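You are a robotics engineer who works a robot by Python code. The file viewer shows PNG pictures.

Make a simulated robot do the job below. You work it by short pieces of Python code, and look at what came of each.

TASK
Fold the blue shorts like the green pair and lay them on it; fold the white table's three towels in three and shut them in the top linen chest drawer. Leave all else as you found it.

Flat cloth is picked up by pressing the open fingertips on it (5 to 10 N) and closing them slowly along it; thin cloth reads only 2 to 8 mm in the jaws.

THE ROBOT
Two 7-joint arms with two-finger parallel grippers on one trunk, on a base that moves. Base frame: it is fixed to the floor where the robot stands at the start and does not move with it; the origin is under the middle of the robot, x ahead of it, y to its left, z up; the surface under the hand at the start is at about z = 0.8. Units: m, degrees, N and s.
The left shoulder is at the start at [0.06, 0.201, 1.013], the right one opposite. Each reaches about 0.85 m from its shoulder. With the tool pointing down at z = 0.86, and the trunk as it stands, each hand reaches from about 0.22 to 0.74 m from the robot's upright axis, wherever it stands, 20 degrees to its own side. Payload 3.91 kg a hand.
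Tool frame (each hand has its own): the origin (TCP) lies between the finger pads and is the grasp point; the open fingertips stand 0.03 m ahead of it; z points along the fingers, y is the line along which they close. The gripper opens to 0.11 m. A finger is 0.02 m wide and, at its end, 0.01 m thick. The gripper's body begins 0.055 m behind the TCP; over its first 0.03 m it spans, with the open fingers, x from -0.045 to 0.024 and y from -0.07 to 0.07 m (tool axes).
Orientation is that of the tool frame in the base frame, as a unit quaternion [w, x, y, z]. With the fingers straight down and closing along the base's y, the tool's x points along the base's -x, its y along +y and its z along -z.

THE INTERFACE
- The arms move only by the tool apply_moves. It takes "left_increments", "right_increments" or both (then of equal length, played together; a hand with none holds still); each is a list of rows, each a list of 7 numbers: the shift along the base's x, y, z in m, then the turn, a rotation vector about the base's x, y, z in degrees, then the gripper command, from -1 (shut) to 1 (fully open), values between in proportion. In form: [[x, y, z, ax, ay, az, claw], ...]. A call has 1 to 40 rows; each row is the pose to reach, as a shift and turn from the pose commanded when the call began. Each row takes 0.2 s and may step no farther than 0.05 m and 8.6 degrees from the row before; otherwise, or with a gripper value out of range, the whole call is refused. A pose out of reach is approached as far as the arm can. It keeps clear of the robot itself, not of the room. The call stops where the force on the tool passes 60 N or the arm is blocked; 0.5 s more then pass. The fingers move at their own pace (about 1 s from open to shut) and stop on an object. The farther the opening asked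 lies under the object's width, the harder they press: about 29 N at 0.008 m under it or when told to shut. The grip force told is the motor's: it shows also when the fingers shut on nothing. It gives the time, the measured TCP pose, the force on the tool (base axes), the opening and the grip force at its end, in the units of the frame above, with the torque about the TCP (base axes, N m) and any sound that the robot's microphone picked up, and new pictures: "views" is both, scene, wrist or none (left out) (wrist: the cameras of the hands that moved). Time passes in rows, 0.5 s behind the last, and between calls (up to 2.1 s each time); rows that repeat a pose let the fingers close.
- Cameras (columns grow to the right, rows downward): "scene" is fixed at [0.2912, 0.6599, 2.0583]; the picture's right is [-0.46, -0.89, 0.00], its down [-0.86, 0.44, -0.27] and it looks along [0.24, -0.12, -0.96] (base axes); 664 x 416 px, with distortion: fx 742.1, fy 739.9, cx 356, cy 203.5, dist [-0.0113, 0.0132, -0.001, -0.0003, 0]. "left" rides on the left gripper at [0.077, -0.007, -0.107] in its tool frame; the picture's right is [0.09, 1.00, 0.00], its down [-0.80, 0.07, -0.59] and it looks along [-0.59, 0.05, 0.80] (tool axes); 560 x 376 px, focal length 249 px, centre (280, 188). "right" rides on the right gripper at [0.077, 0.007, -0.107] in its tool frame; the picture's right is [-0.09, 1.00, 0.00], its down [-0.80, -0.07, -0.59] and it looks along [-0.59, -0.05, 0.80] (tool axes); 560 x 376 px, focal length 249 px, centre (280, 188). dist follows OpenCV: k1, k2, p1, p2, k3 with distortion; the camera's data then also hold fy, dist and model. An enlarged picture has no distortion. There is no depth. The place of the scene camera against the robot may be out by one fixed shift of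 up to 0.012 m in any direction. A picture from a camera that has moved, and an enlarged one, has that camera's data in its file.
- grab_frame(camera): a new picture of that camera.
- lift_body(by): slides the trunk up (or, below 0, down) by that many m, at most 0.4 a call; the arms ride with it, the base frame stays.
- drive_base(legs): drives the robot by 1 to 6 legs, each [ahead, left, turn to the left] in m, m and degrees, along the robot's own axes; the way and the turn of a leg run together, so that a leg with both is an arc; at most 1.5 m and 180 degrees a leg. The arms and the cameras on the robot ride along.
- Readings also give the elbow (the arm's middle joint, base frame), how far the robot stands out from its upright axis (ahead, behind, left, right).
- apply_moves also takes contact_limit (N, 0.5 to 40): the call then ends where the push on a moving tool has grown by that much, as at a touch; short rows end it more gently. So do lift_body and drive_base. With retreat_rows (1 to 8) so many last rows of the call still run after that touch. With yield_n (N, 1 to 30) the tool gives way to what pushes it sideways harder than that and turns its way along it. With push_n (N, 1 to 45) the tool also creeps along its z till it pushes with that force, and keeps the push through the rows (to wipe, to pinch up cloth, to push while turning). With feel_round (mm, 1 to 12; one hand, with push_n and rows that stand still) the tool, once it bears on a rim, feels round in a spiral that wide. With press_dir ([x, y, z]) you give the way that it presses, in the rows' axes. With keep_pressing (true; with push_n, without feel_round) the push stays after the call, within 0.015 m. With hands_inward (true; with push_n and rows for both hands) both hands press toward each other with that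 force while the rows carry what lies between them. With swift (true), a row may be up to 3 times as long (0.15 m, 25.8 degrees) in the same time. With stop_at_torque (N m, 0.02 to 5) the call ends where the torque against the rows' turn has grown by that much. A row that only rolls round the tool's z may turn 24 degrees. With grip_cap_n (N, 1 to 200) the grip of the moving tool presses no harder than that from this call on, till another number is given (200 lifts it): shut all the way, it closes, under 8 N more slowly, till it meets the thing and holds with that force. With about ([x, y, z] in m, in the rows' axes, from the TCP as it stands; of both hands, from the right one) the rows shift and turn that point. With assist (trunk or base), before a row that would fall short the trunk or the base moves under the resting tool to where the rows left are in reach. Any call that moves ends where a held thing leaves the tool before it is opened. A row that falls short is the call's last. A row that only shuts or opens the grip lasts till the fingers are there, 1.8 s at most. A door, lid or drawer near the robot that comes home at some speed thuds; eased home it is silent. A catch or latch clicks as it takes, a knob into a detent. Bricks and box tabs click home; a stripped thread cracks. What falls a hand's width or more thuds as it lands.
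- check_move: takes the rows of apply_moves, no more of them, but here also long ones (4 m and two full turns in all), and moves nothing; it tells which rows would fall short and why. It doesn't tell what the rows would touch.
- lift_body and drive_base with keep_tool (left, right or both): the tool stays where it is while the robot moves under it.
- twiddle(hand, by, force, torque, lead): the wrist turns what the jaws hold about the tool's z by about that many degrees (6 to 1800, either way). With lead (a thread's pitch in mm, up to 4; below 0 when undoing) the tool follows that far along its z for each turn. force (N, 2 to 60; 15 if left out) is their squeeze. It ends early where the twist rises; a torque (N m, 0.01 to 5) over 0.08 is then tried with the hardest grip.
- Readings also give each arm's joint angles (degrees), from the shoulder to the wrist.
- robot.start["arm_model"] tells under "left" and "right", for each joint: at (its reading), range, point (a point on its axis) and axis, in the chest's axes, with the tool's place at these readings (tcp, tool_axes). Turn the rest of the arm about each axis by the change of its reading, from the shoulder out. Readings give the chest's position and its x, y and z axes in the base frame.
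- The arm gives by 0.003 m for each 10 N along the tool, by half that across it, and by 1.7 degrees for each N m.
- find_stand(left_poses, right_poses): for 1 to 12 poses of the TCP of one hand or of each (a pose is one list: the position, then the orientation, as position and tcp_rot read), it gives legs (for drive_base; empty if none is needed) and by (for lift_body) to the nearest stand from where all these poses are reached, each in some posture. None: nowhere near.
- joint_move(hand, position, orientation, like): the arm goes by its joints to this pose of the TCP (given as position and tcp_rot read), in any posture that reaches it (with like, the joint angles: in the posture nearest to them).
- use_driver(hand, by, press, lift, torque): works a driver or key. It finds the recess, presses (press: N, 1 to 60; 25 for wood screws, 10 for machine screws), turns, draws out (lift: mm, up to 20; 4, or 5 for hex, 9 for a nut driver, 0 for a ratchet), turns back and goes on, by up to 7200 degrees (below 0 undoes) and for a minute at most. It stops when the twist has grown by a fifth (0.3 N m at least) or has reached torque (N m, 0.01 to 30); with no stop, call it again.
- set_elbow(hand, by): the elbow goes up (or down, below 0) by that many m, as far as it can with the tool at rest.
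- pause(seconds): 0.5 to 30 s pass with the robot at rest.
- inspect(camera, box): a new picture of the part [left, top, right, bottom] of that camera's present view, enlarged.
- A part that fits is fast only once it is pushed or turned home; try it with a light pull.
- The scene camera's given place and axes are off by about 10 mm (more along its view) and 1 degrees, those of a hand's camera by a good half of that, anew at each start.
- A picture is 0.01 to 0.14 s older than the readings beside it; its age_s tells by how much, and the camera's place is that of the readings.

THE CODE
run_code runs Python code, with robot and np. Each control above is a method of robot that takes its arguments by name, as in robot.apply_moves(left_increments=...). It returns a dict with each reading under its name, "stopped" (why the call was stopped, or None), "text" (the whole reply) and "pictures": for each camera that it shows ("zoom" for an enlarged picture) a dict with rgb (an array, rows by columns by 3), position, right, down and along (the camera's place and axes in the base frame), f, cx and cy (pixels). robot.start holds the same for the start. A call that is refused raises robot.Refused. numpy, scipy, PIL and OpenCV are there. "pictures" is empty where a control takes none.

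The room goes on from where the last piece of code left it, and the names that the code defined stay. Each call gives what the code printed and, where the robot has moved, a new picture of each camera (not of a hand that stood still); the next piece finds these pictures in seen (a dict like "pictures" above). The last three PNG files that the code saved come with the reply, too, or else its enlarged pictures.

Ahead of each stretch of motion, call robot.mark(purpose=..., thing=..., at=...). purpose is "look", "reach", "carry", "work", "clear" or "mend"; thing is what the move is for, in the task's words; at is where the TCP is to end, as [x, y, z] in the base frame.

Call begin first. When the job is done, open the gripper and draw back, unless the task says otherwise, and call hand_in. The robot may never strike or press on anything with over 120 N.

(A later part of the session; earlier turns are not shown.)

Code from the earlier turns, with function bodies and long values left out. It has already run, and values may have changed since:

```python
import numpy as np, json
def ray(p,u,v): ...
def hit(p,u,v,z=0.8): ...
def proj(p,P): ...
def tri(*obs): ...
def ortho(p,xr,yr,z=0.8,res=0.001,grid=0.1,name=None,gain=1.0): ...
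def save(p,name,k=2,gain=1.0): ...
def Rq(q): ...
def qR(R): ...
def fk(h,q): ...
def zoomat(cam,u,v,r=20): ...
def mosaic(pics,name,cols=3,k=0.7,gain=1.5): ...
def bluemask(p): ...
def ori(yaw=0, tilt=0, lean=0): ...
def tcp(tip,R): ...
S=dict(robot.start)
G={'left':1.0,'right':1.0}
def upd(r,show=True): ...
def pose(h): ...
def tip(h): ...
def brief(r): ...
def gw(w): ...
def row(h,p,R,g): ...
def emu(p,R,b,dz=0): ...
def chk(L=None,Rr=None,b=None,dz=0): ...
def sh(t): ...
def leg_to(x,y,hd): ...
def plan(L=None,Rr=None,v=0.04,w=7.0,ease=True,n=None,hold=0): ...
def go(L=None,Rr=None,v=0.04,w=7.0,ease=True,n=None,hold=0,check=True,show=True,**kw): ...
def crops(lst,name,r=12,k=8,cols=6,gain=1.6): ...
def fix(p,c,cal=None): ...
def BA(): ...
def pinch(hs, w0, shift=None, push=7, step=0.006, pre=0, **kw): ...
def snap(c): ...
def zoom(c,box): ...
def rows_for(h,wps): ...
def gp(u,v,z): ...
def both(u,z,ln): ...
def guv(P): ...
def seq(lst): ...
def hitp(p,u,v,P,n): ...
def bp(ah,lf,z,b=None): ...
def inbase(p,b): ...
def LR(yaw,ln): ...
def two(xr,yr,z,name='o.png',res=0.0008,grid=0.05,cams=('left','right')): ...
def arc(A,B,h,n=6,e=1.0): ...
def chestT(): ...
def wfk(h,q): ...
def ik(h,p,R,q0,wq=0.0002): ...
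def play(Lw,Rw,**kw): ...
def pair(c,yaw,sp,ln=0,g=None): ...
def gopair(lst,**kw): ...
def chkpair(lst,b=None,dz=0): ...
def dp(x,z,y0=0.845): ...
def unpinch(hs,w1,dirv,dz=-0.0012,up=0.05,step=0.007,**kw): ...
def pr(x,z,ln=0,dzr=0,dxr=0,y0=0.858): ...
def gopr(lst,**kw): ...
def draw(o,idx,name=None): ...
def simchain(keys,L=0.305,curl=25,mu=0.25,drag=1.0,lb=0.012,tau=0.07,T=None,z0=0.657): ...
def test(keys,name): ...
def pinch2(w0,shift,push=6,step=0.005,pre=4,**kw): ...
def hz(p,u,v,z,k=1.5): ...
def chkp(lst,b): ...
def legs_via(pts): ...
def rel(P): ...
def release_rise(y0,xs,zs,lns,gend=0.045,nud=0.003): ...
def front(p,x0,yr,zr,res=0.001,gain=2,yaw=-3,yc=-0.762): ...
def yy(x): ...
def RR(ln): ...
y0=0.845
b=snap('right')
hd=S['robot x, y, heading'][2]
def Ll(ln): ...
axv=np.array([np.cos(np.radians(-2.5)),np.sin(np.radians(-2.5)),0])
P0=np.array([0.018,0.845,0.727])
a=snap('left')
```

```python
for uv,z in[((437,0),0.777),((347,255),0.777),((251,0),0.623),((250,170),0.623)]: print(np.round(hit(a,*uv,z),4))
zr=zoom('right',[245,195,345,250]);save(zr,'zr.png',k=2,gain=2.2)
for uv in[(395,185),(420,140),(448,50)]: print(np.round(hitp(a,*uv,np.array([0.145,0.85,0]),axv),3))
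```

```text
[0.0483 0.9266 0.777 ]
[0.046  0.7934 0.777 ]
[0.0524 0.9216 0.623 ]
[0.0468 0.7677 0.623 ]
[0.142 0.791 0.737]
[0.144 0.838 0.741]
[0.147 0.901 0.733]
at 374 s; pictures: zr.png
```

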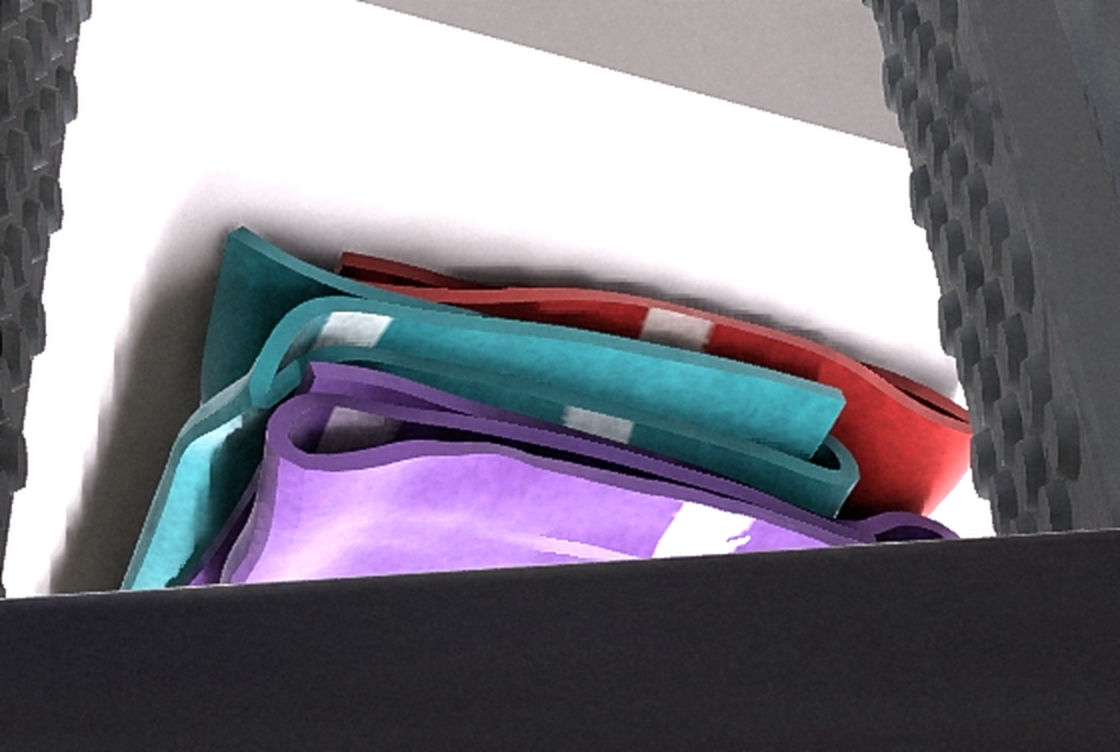

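```python
robot.mark(purpose='work',thing='top drawer',at=[0.372,0.829,0.746])
P1=np.array([0.040,0.844,0.727])
Lw=[(P1+d*axv,Ll(ln),-1) for d,ln in [(-0.012,30),(-0.002,30),(0.008,30.5),(0.022,31.5),(0.042,32.5),(0.065,34),(0.09,35.5),(0.115,37),(0.14,38.5),(0.165,40),(0.19,41.5),(0.215,43),(0.24,44.5),(0.265,46),(0.288,47.5),(0.308,48.7),(0.323,49.5),(0.333,50)]]
r=play(Lw,None)
print(r.get('sound'),S['left_joint angles']);print(r['text'][-300:])
a=snap('left');save(a,'l.png',k=2,gain=1.6)
```

```text
t 378.1 stopped None base [-0.1111, 0.3723, 29.5] chest z 1.0128
  left tip [0.365  0.8303 0.7244] z [ 0.76 -0.04 -0.65] F [-16.7, 1.1, -3.7] w 0.0 g 20.4 el [-0.03, 0.875, 1.101]
  right tip [0.3473 0.4138 0.9605] z [ 0.  0. -1.] F [0.2, 0.0, -0.3] w 0.0402 g 0.1 el [0.17, 0.187, 1.323]
None [30.5, 63.8, 25.4, 91.2, -18.3, -6.6, -136.2]
s z of: [170.0, -360.0]
trunk travel left (down, up): [-0.458, 0.132]
robot x, y, heading: [-0.1111, 0.3723, 29.5]
stands out: [0.65, 0.29, 0.48, 0.37]
chest position: [-0.1119, 0.3721, 1.0128]
chest axes: [[0.8688, 0.4952, -0.0012], [-0.4952, 0.8687, -0.0011], [0.0006, 0.0015, 1.0]]
stops so far: 1
at 378 s; pictures: scene, left, l.png
```

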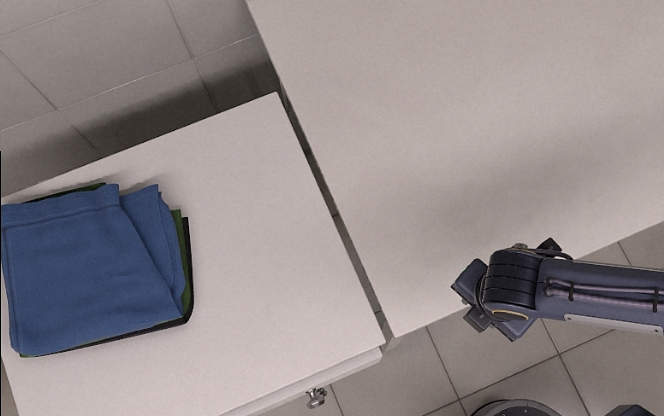

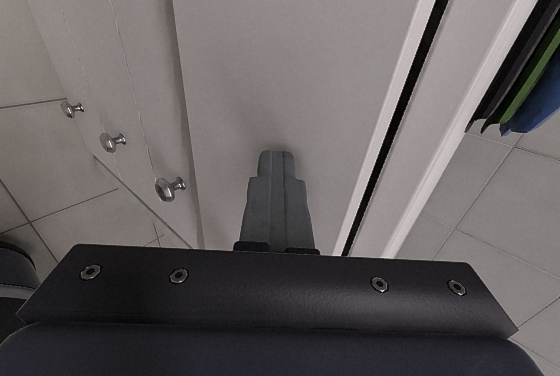

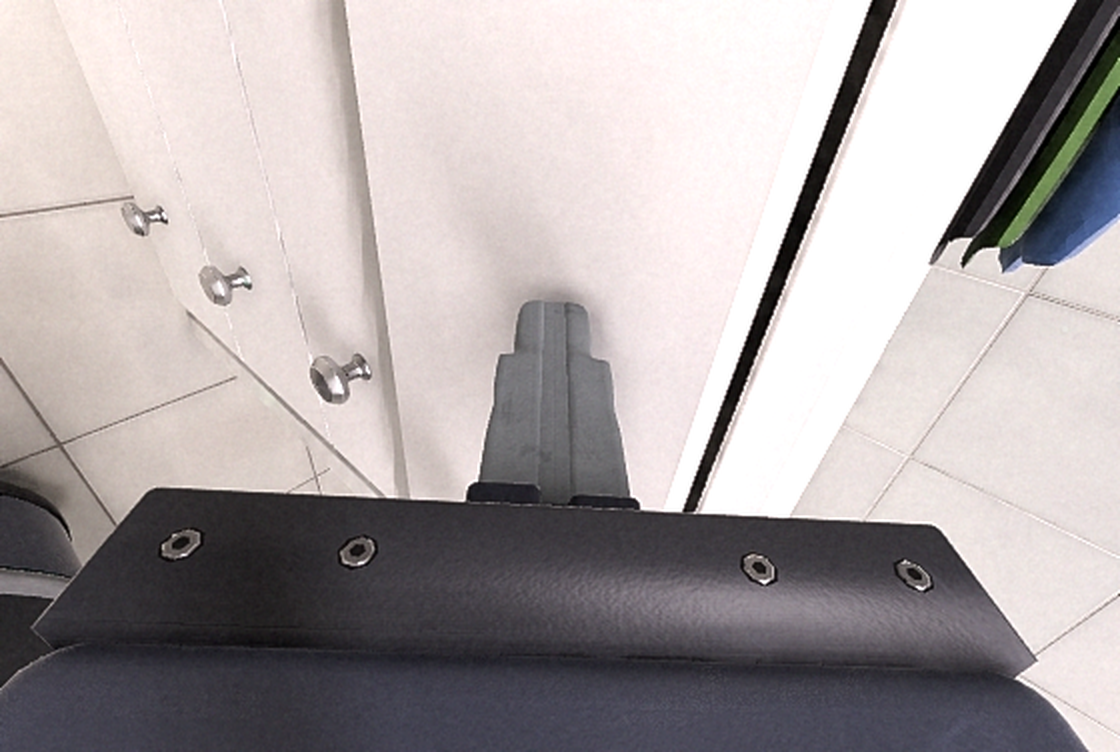

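```python
robot.mark(purpose='work',thing='top drawer',at=[0.371,0.829,0.744])
rows=[[float(d*axv[0]),float(d*axv[1]),0,0,0,0,-1] for d in np.arange(0.005,0.0451,0.005)]
r=upd(robot.apply_moves(left_increments=rows,contact_limit=10))
print(r['text'][-400:])
a=snap('left');save(a,'l.png',k=2,gain=1.5)
```

```text
t 380.2 stopped stopped in row 8 (left hand): the force on the tool changed by as much as was asked; the commanded pose now lies on the row's line, as far along as the tool got base [-0.1108, 0.3723, 29.5] chest z 1.0129
  left tip [0.394  0.8288 0.7245] z [ 0.76 -0.04 -0.65] F [-4.1, 1.8, -3.1] w 0.0 g 20.7 el [-0.007, 0.865, 1.097]
  right tip [0.3479 0.4132 0.9603] z [ 0.  0. -1.] F [0.3, -0.1, 0.0] w 0.0402 g 0.1 el [0.169, 0.187, 1.323]
robot x, y, heading: [-0.1108, 0.3723, 29.5]
stands out: [0.68, 0.29, 0.46, 0.37]
chest position: [-0.1107, 0.372, 1.0129]
chest axes: [[0.869, 0.4947, -0.002], [-0.4948, 0.869, -0.0006], [0.0014, 0.0015, 1.0]]
heard: click
stops so far: 1
stopped in row 8 (left hand): the force on the tool changed by as much as was asked; the commanded pose now lies on the row's line, as far along as the tool got
at 380 s; pictures: scene, left, l.png
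```

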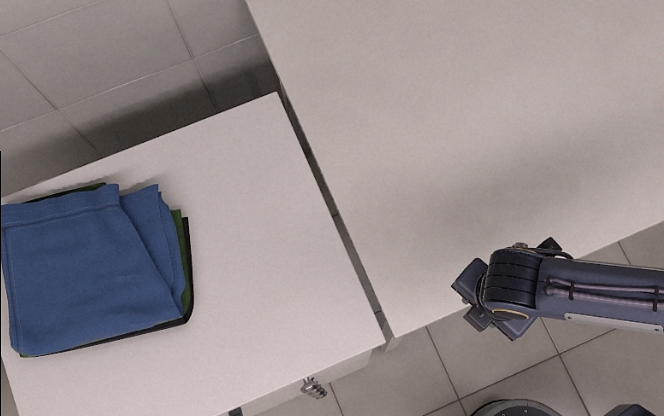

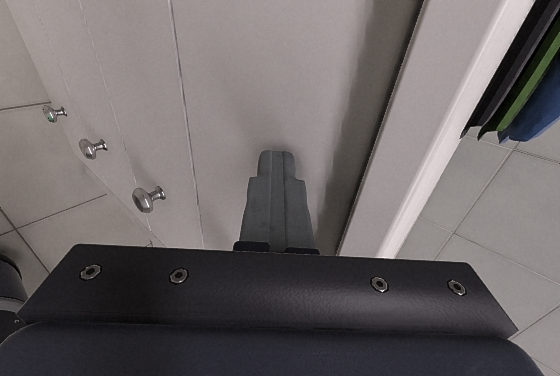

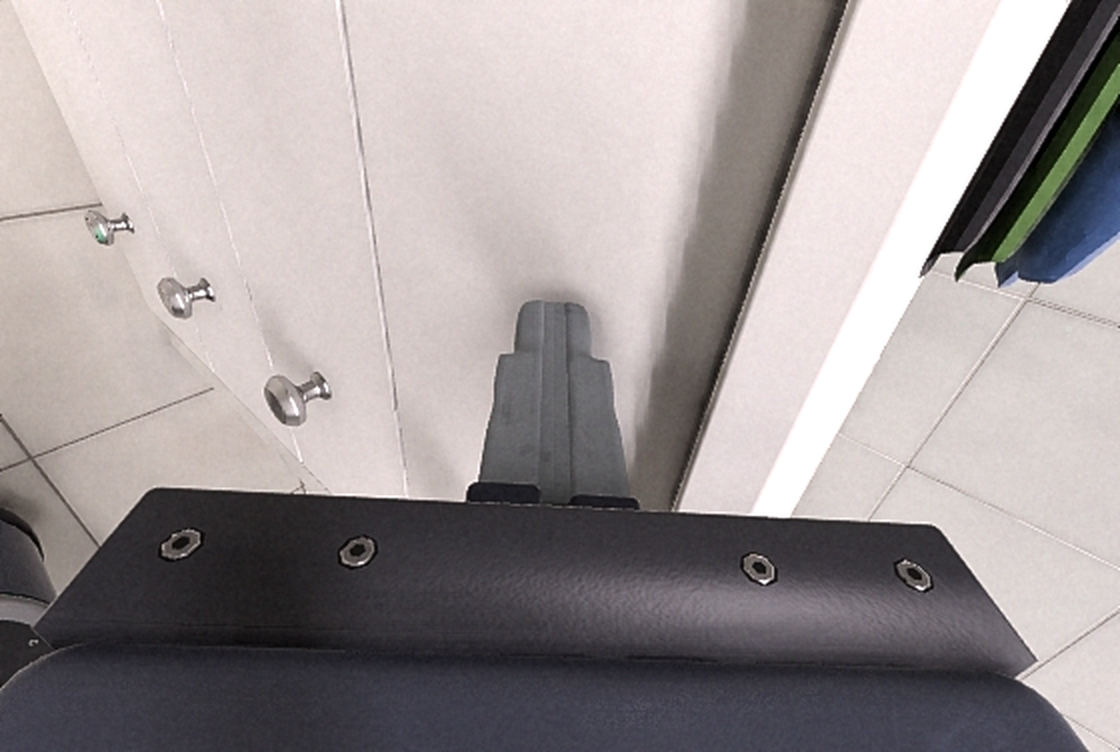

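```python
robot.mark(purpose='clear',thing='top drawer',at=[0.2,0.79,0.99])
G['left']=-1
tr=tip('right');Rr_=pose('right')[1]
go([((0.335,0.83,0.74),Ll(47),-1),((0.25,0.82,0.84),Ll(28),0),((0.20,0.79,0.96),Ll(12),1)],
   [(tr,Rr_,None),(tr,Rr_,0.4),(tr,Rr_,1)],v=0.04)
s=zoom('scene',[0,150,260,380]);save(s,'s.png',k=1.6,gain=1.3)
a=snap('left');save(a,'l.png',k=2,gain=1.5)
```

```text
t 383.3 stopped None base [-0.1111, 0.3723, 29.5] chest z 1.013
  left tip [0.2014 0.7895 0.963 ] z [ 0.22 -0.01 -0.97] F [0.1, 0.1, -0.4] w 0.11 g 0.1 el [-0.128, 0.715, 1.319]
  right tip [0.3472 0.4131 0.9599] z [-0.  0. -1.] F [0.0, 0.0, -0.1] w 0.1072 g 0.0 el [0.17, 0.187, 1.323]
at 383 s; pictures: scene, right, left, s.png, l.png
```

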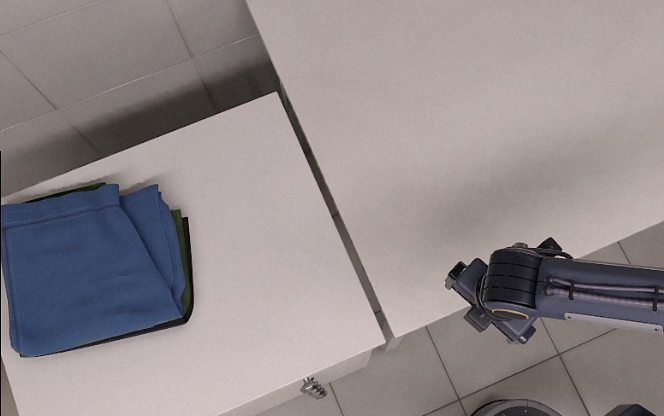

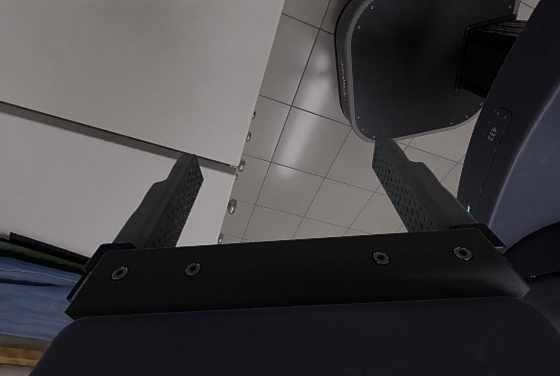

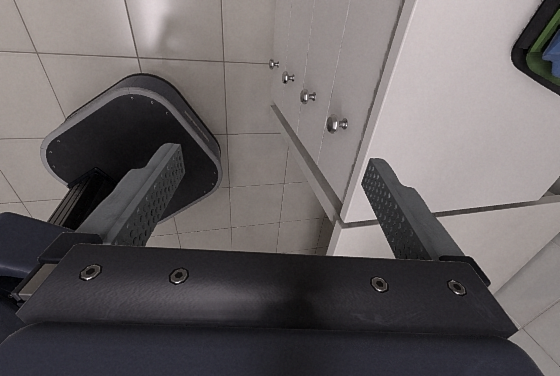

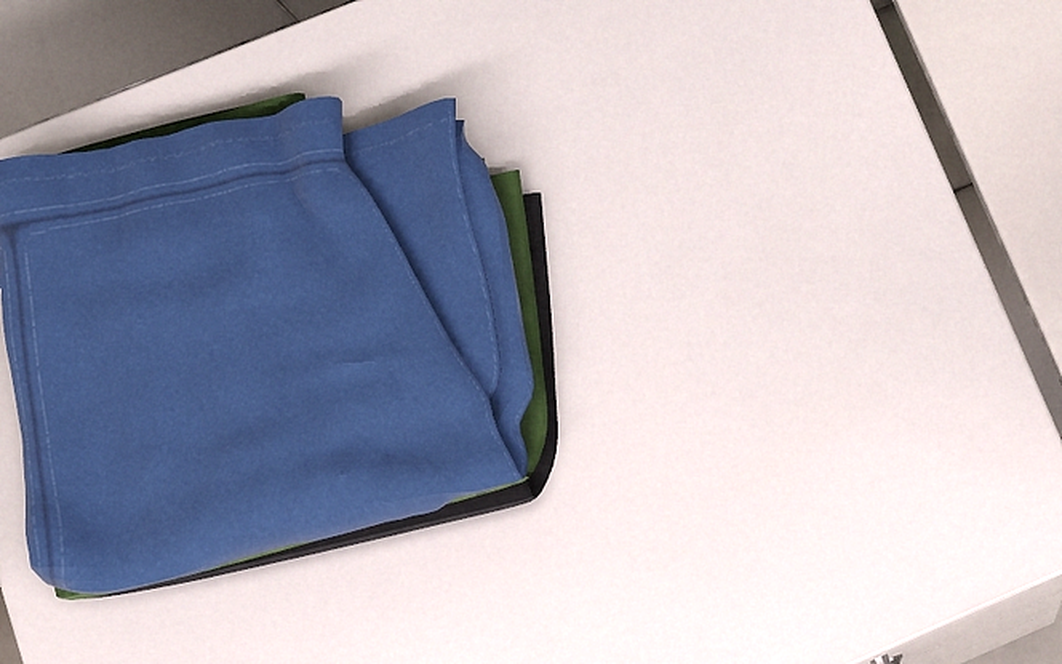

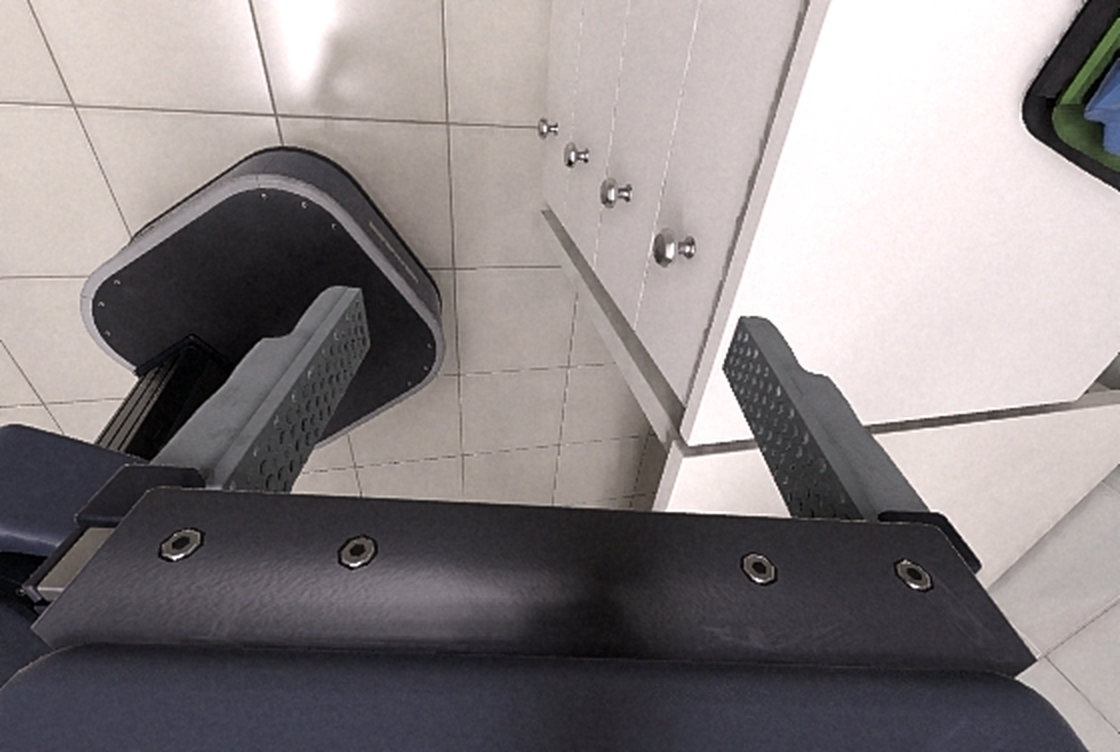

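Request:
hand_in()

```text
Handed in.
```

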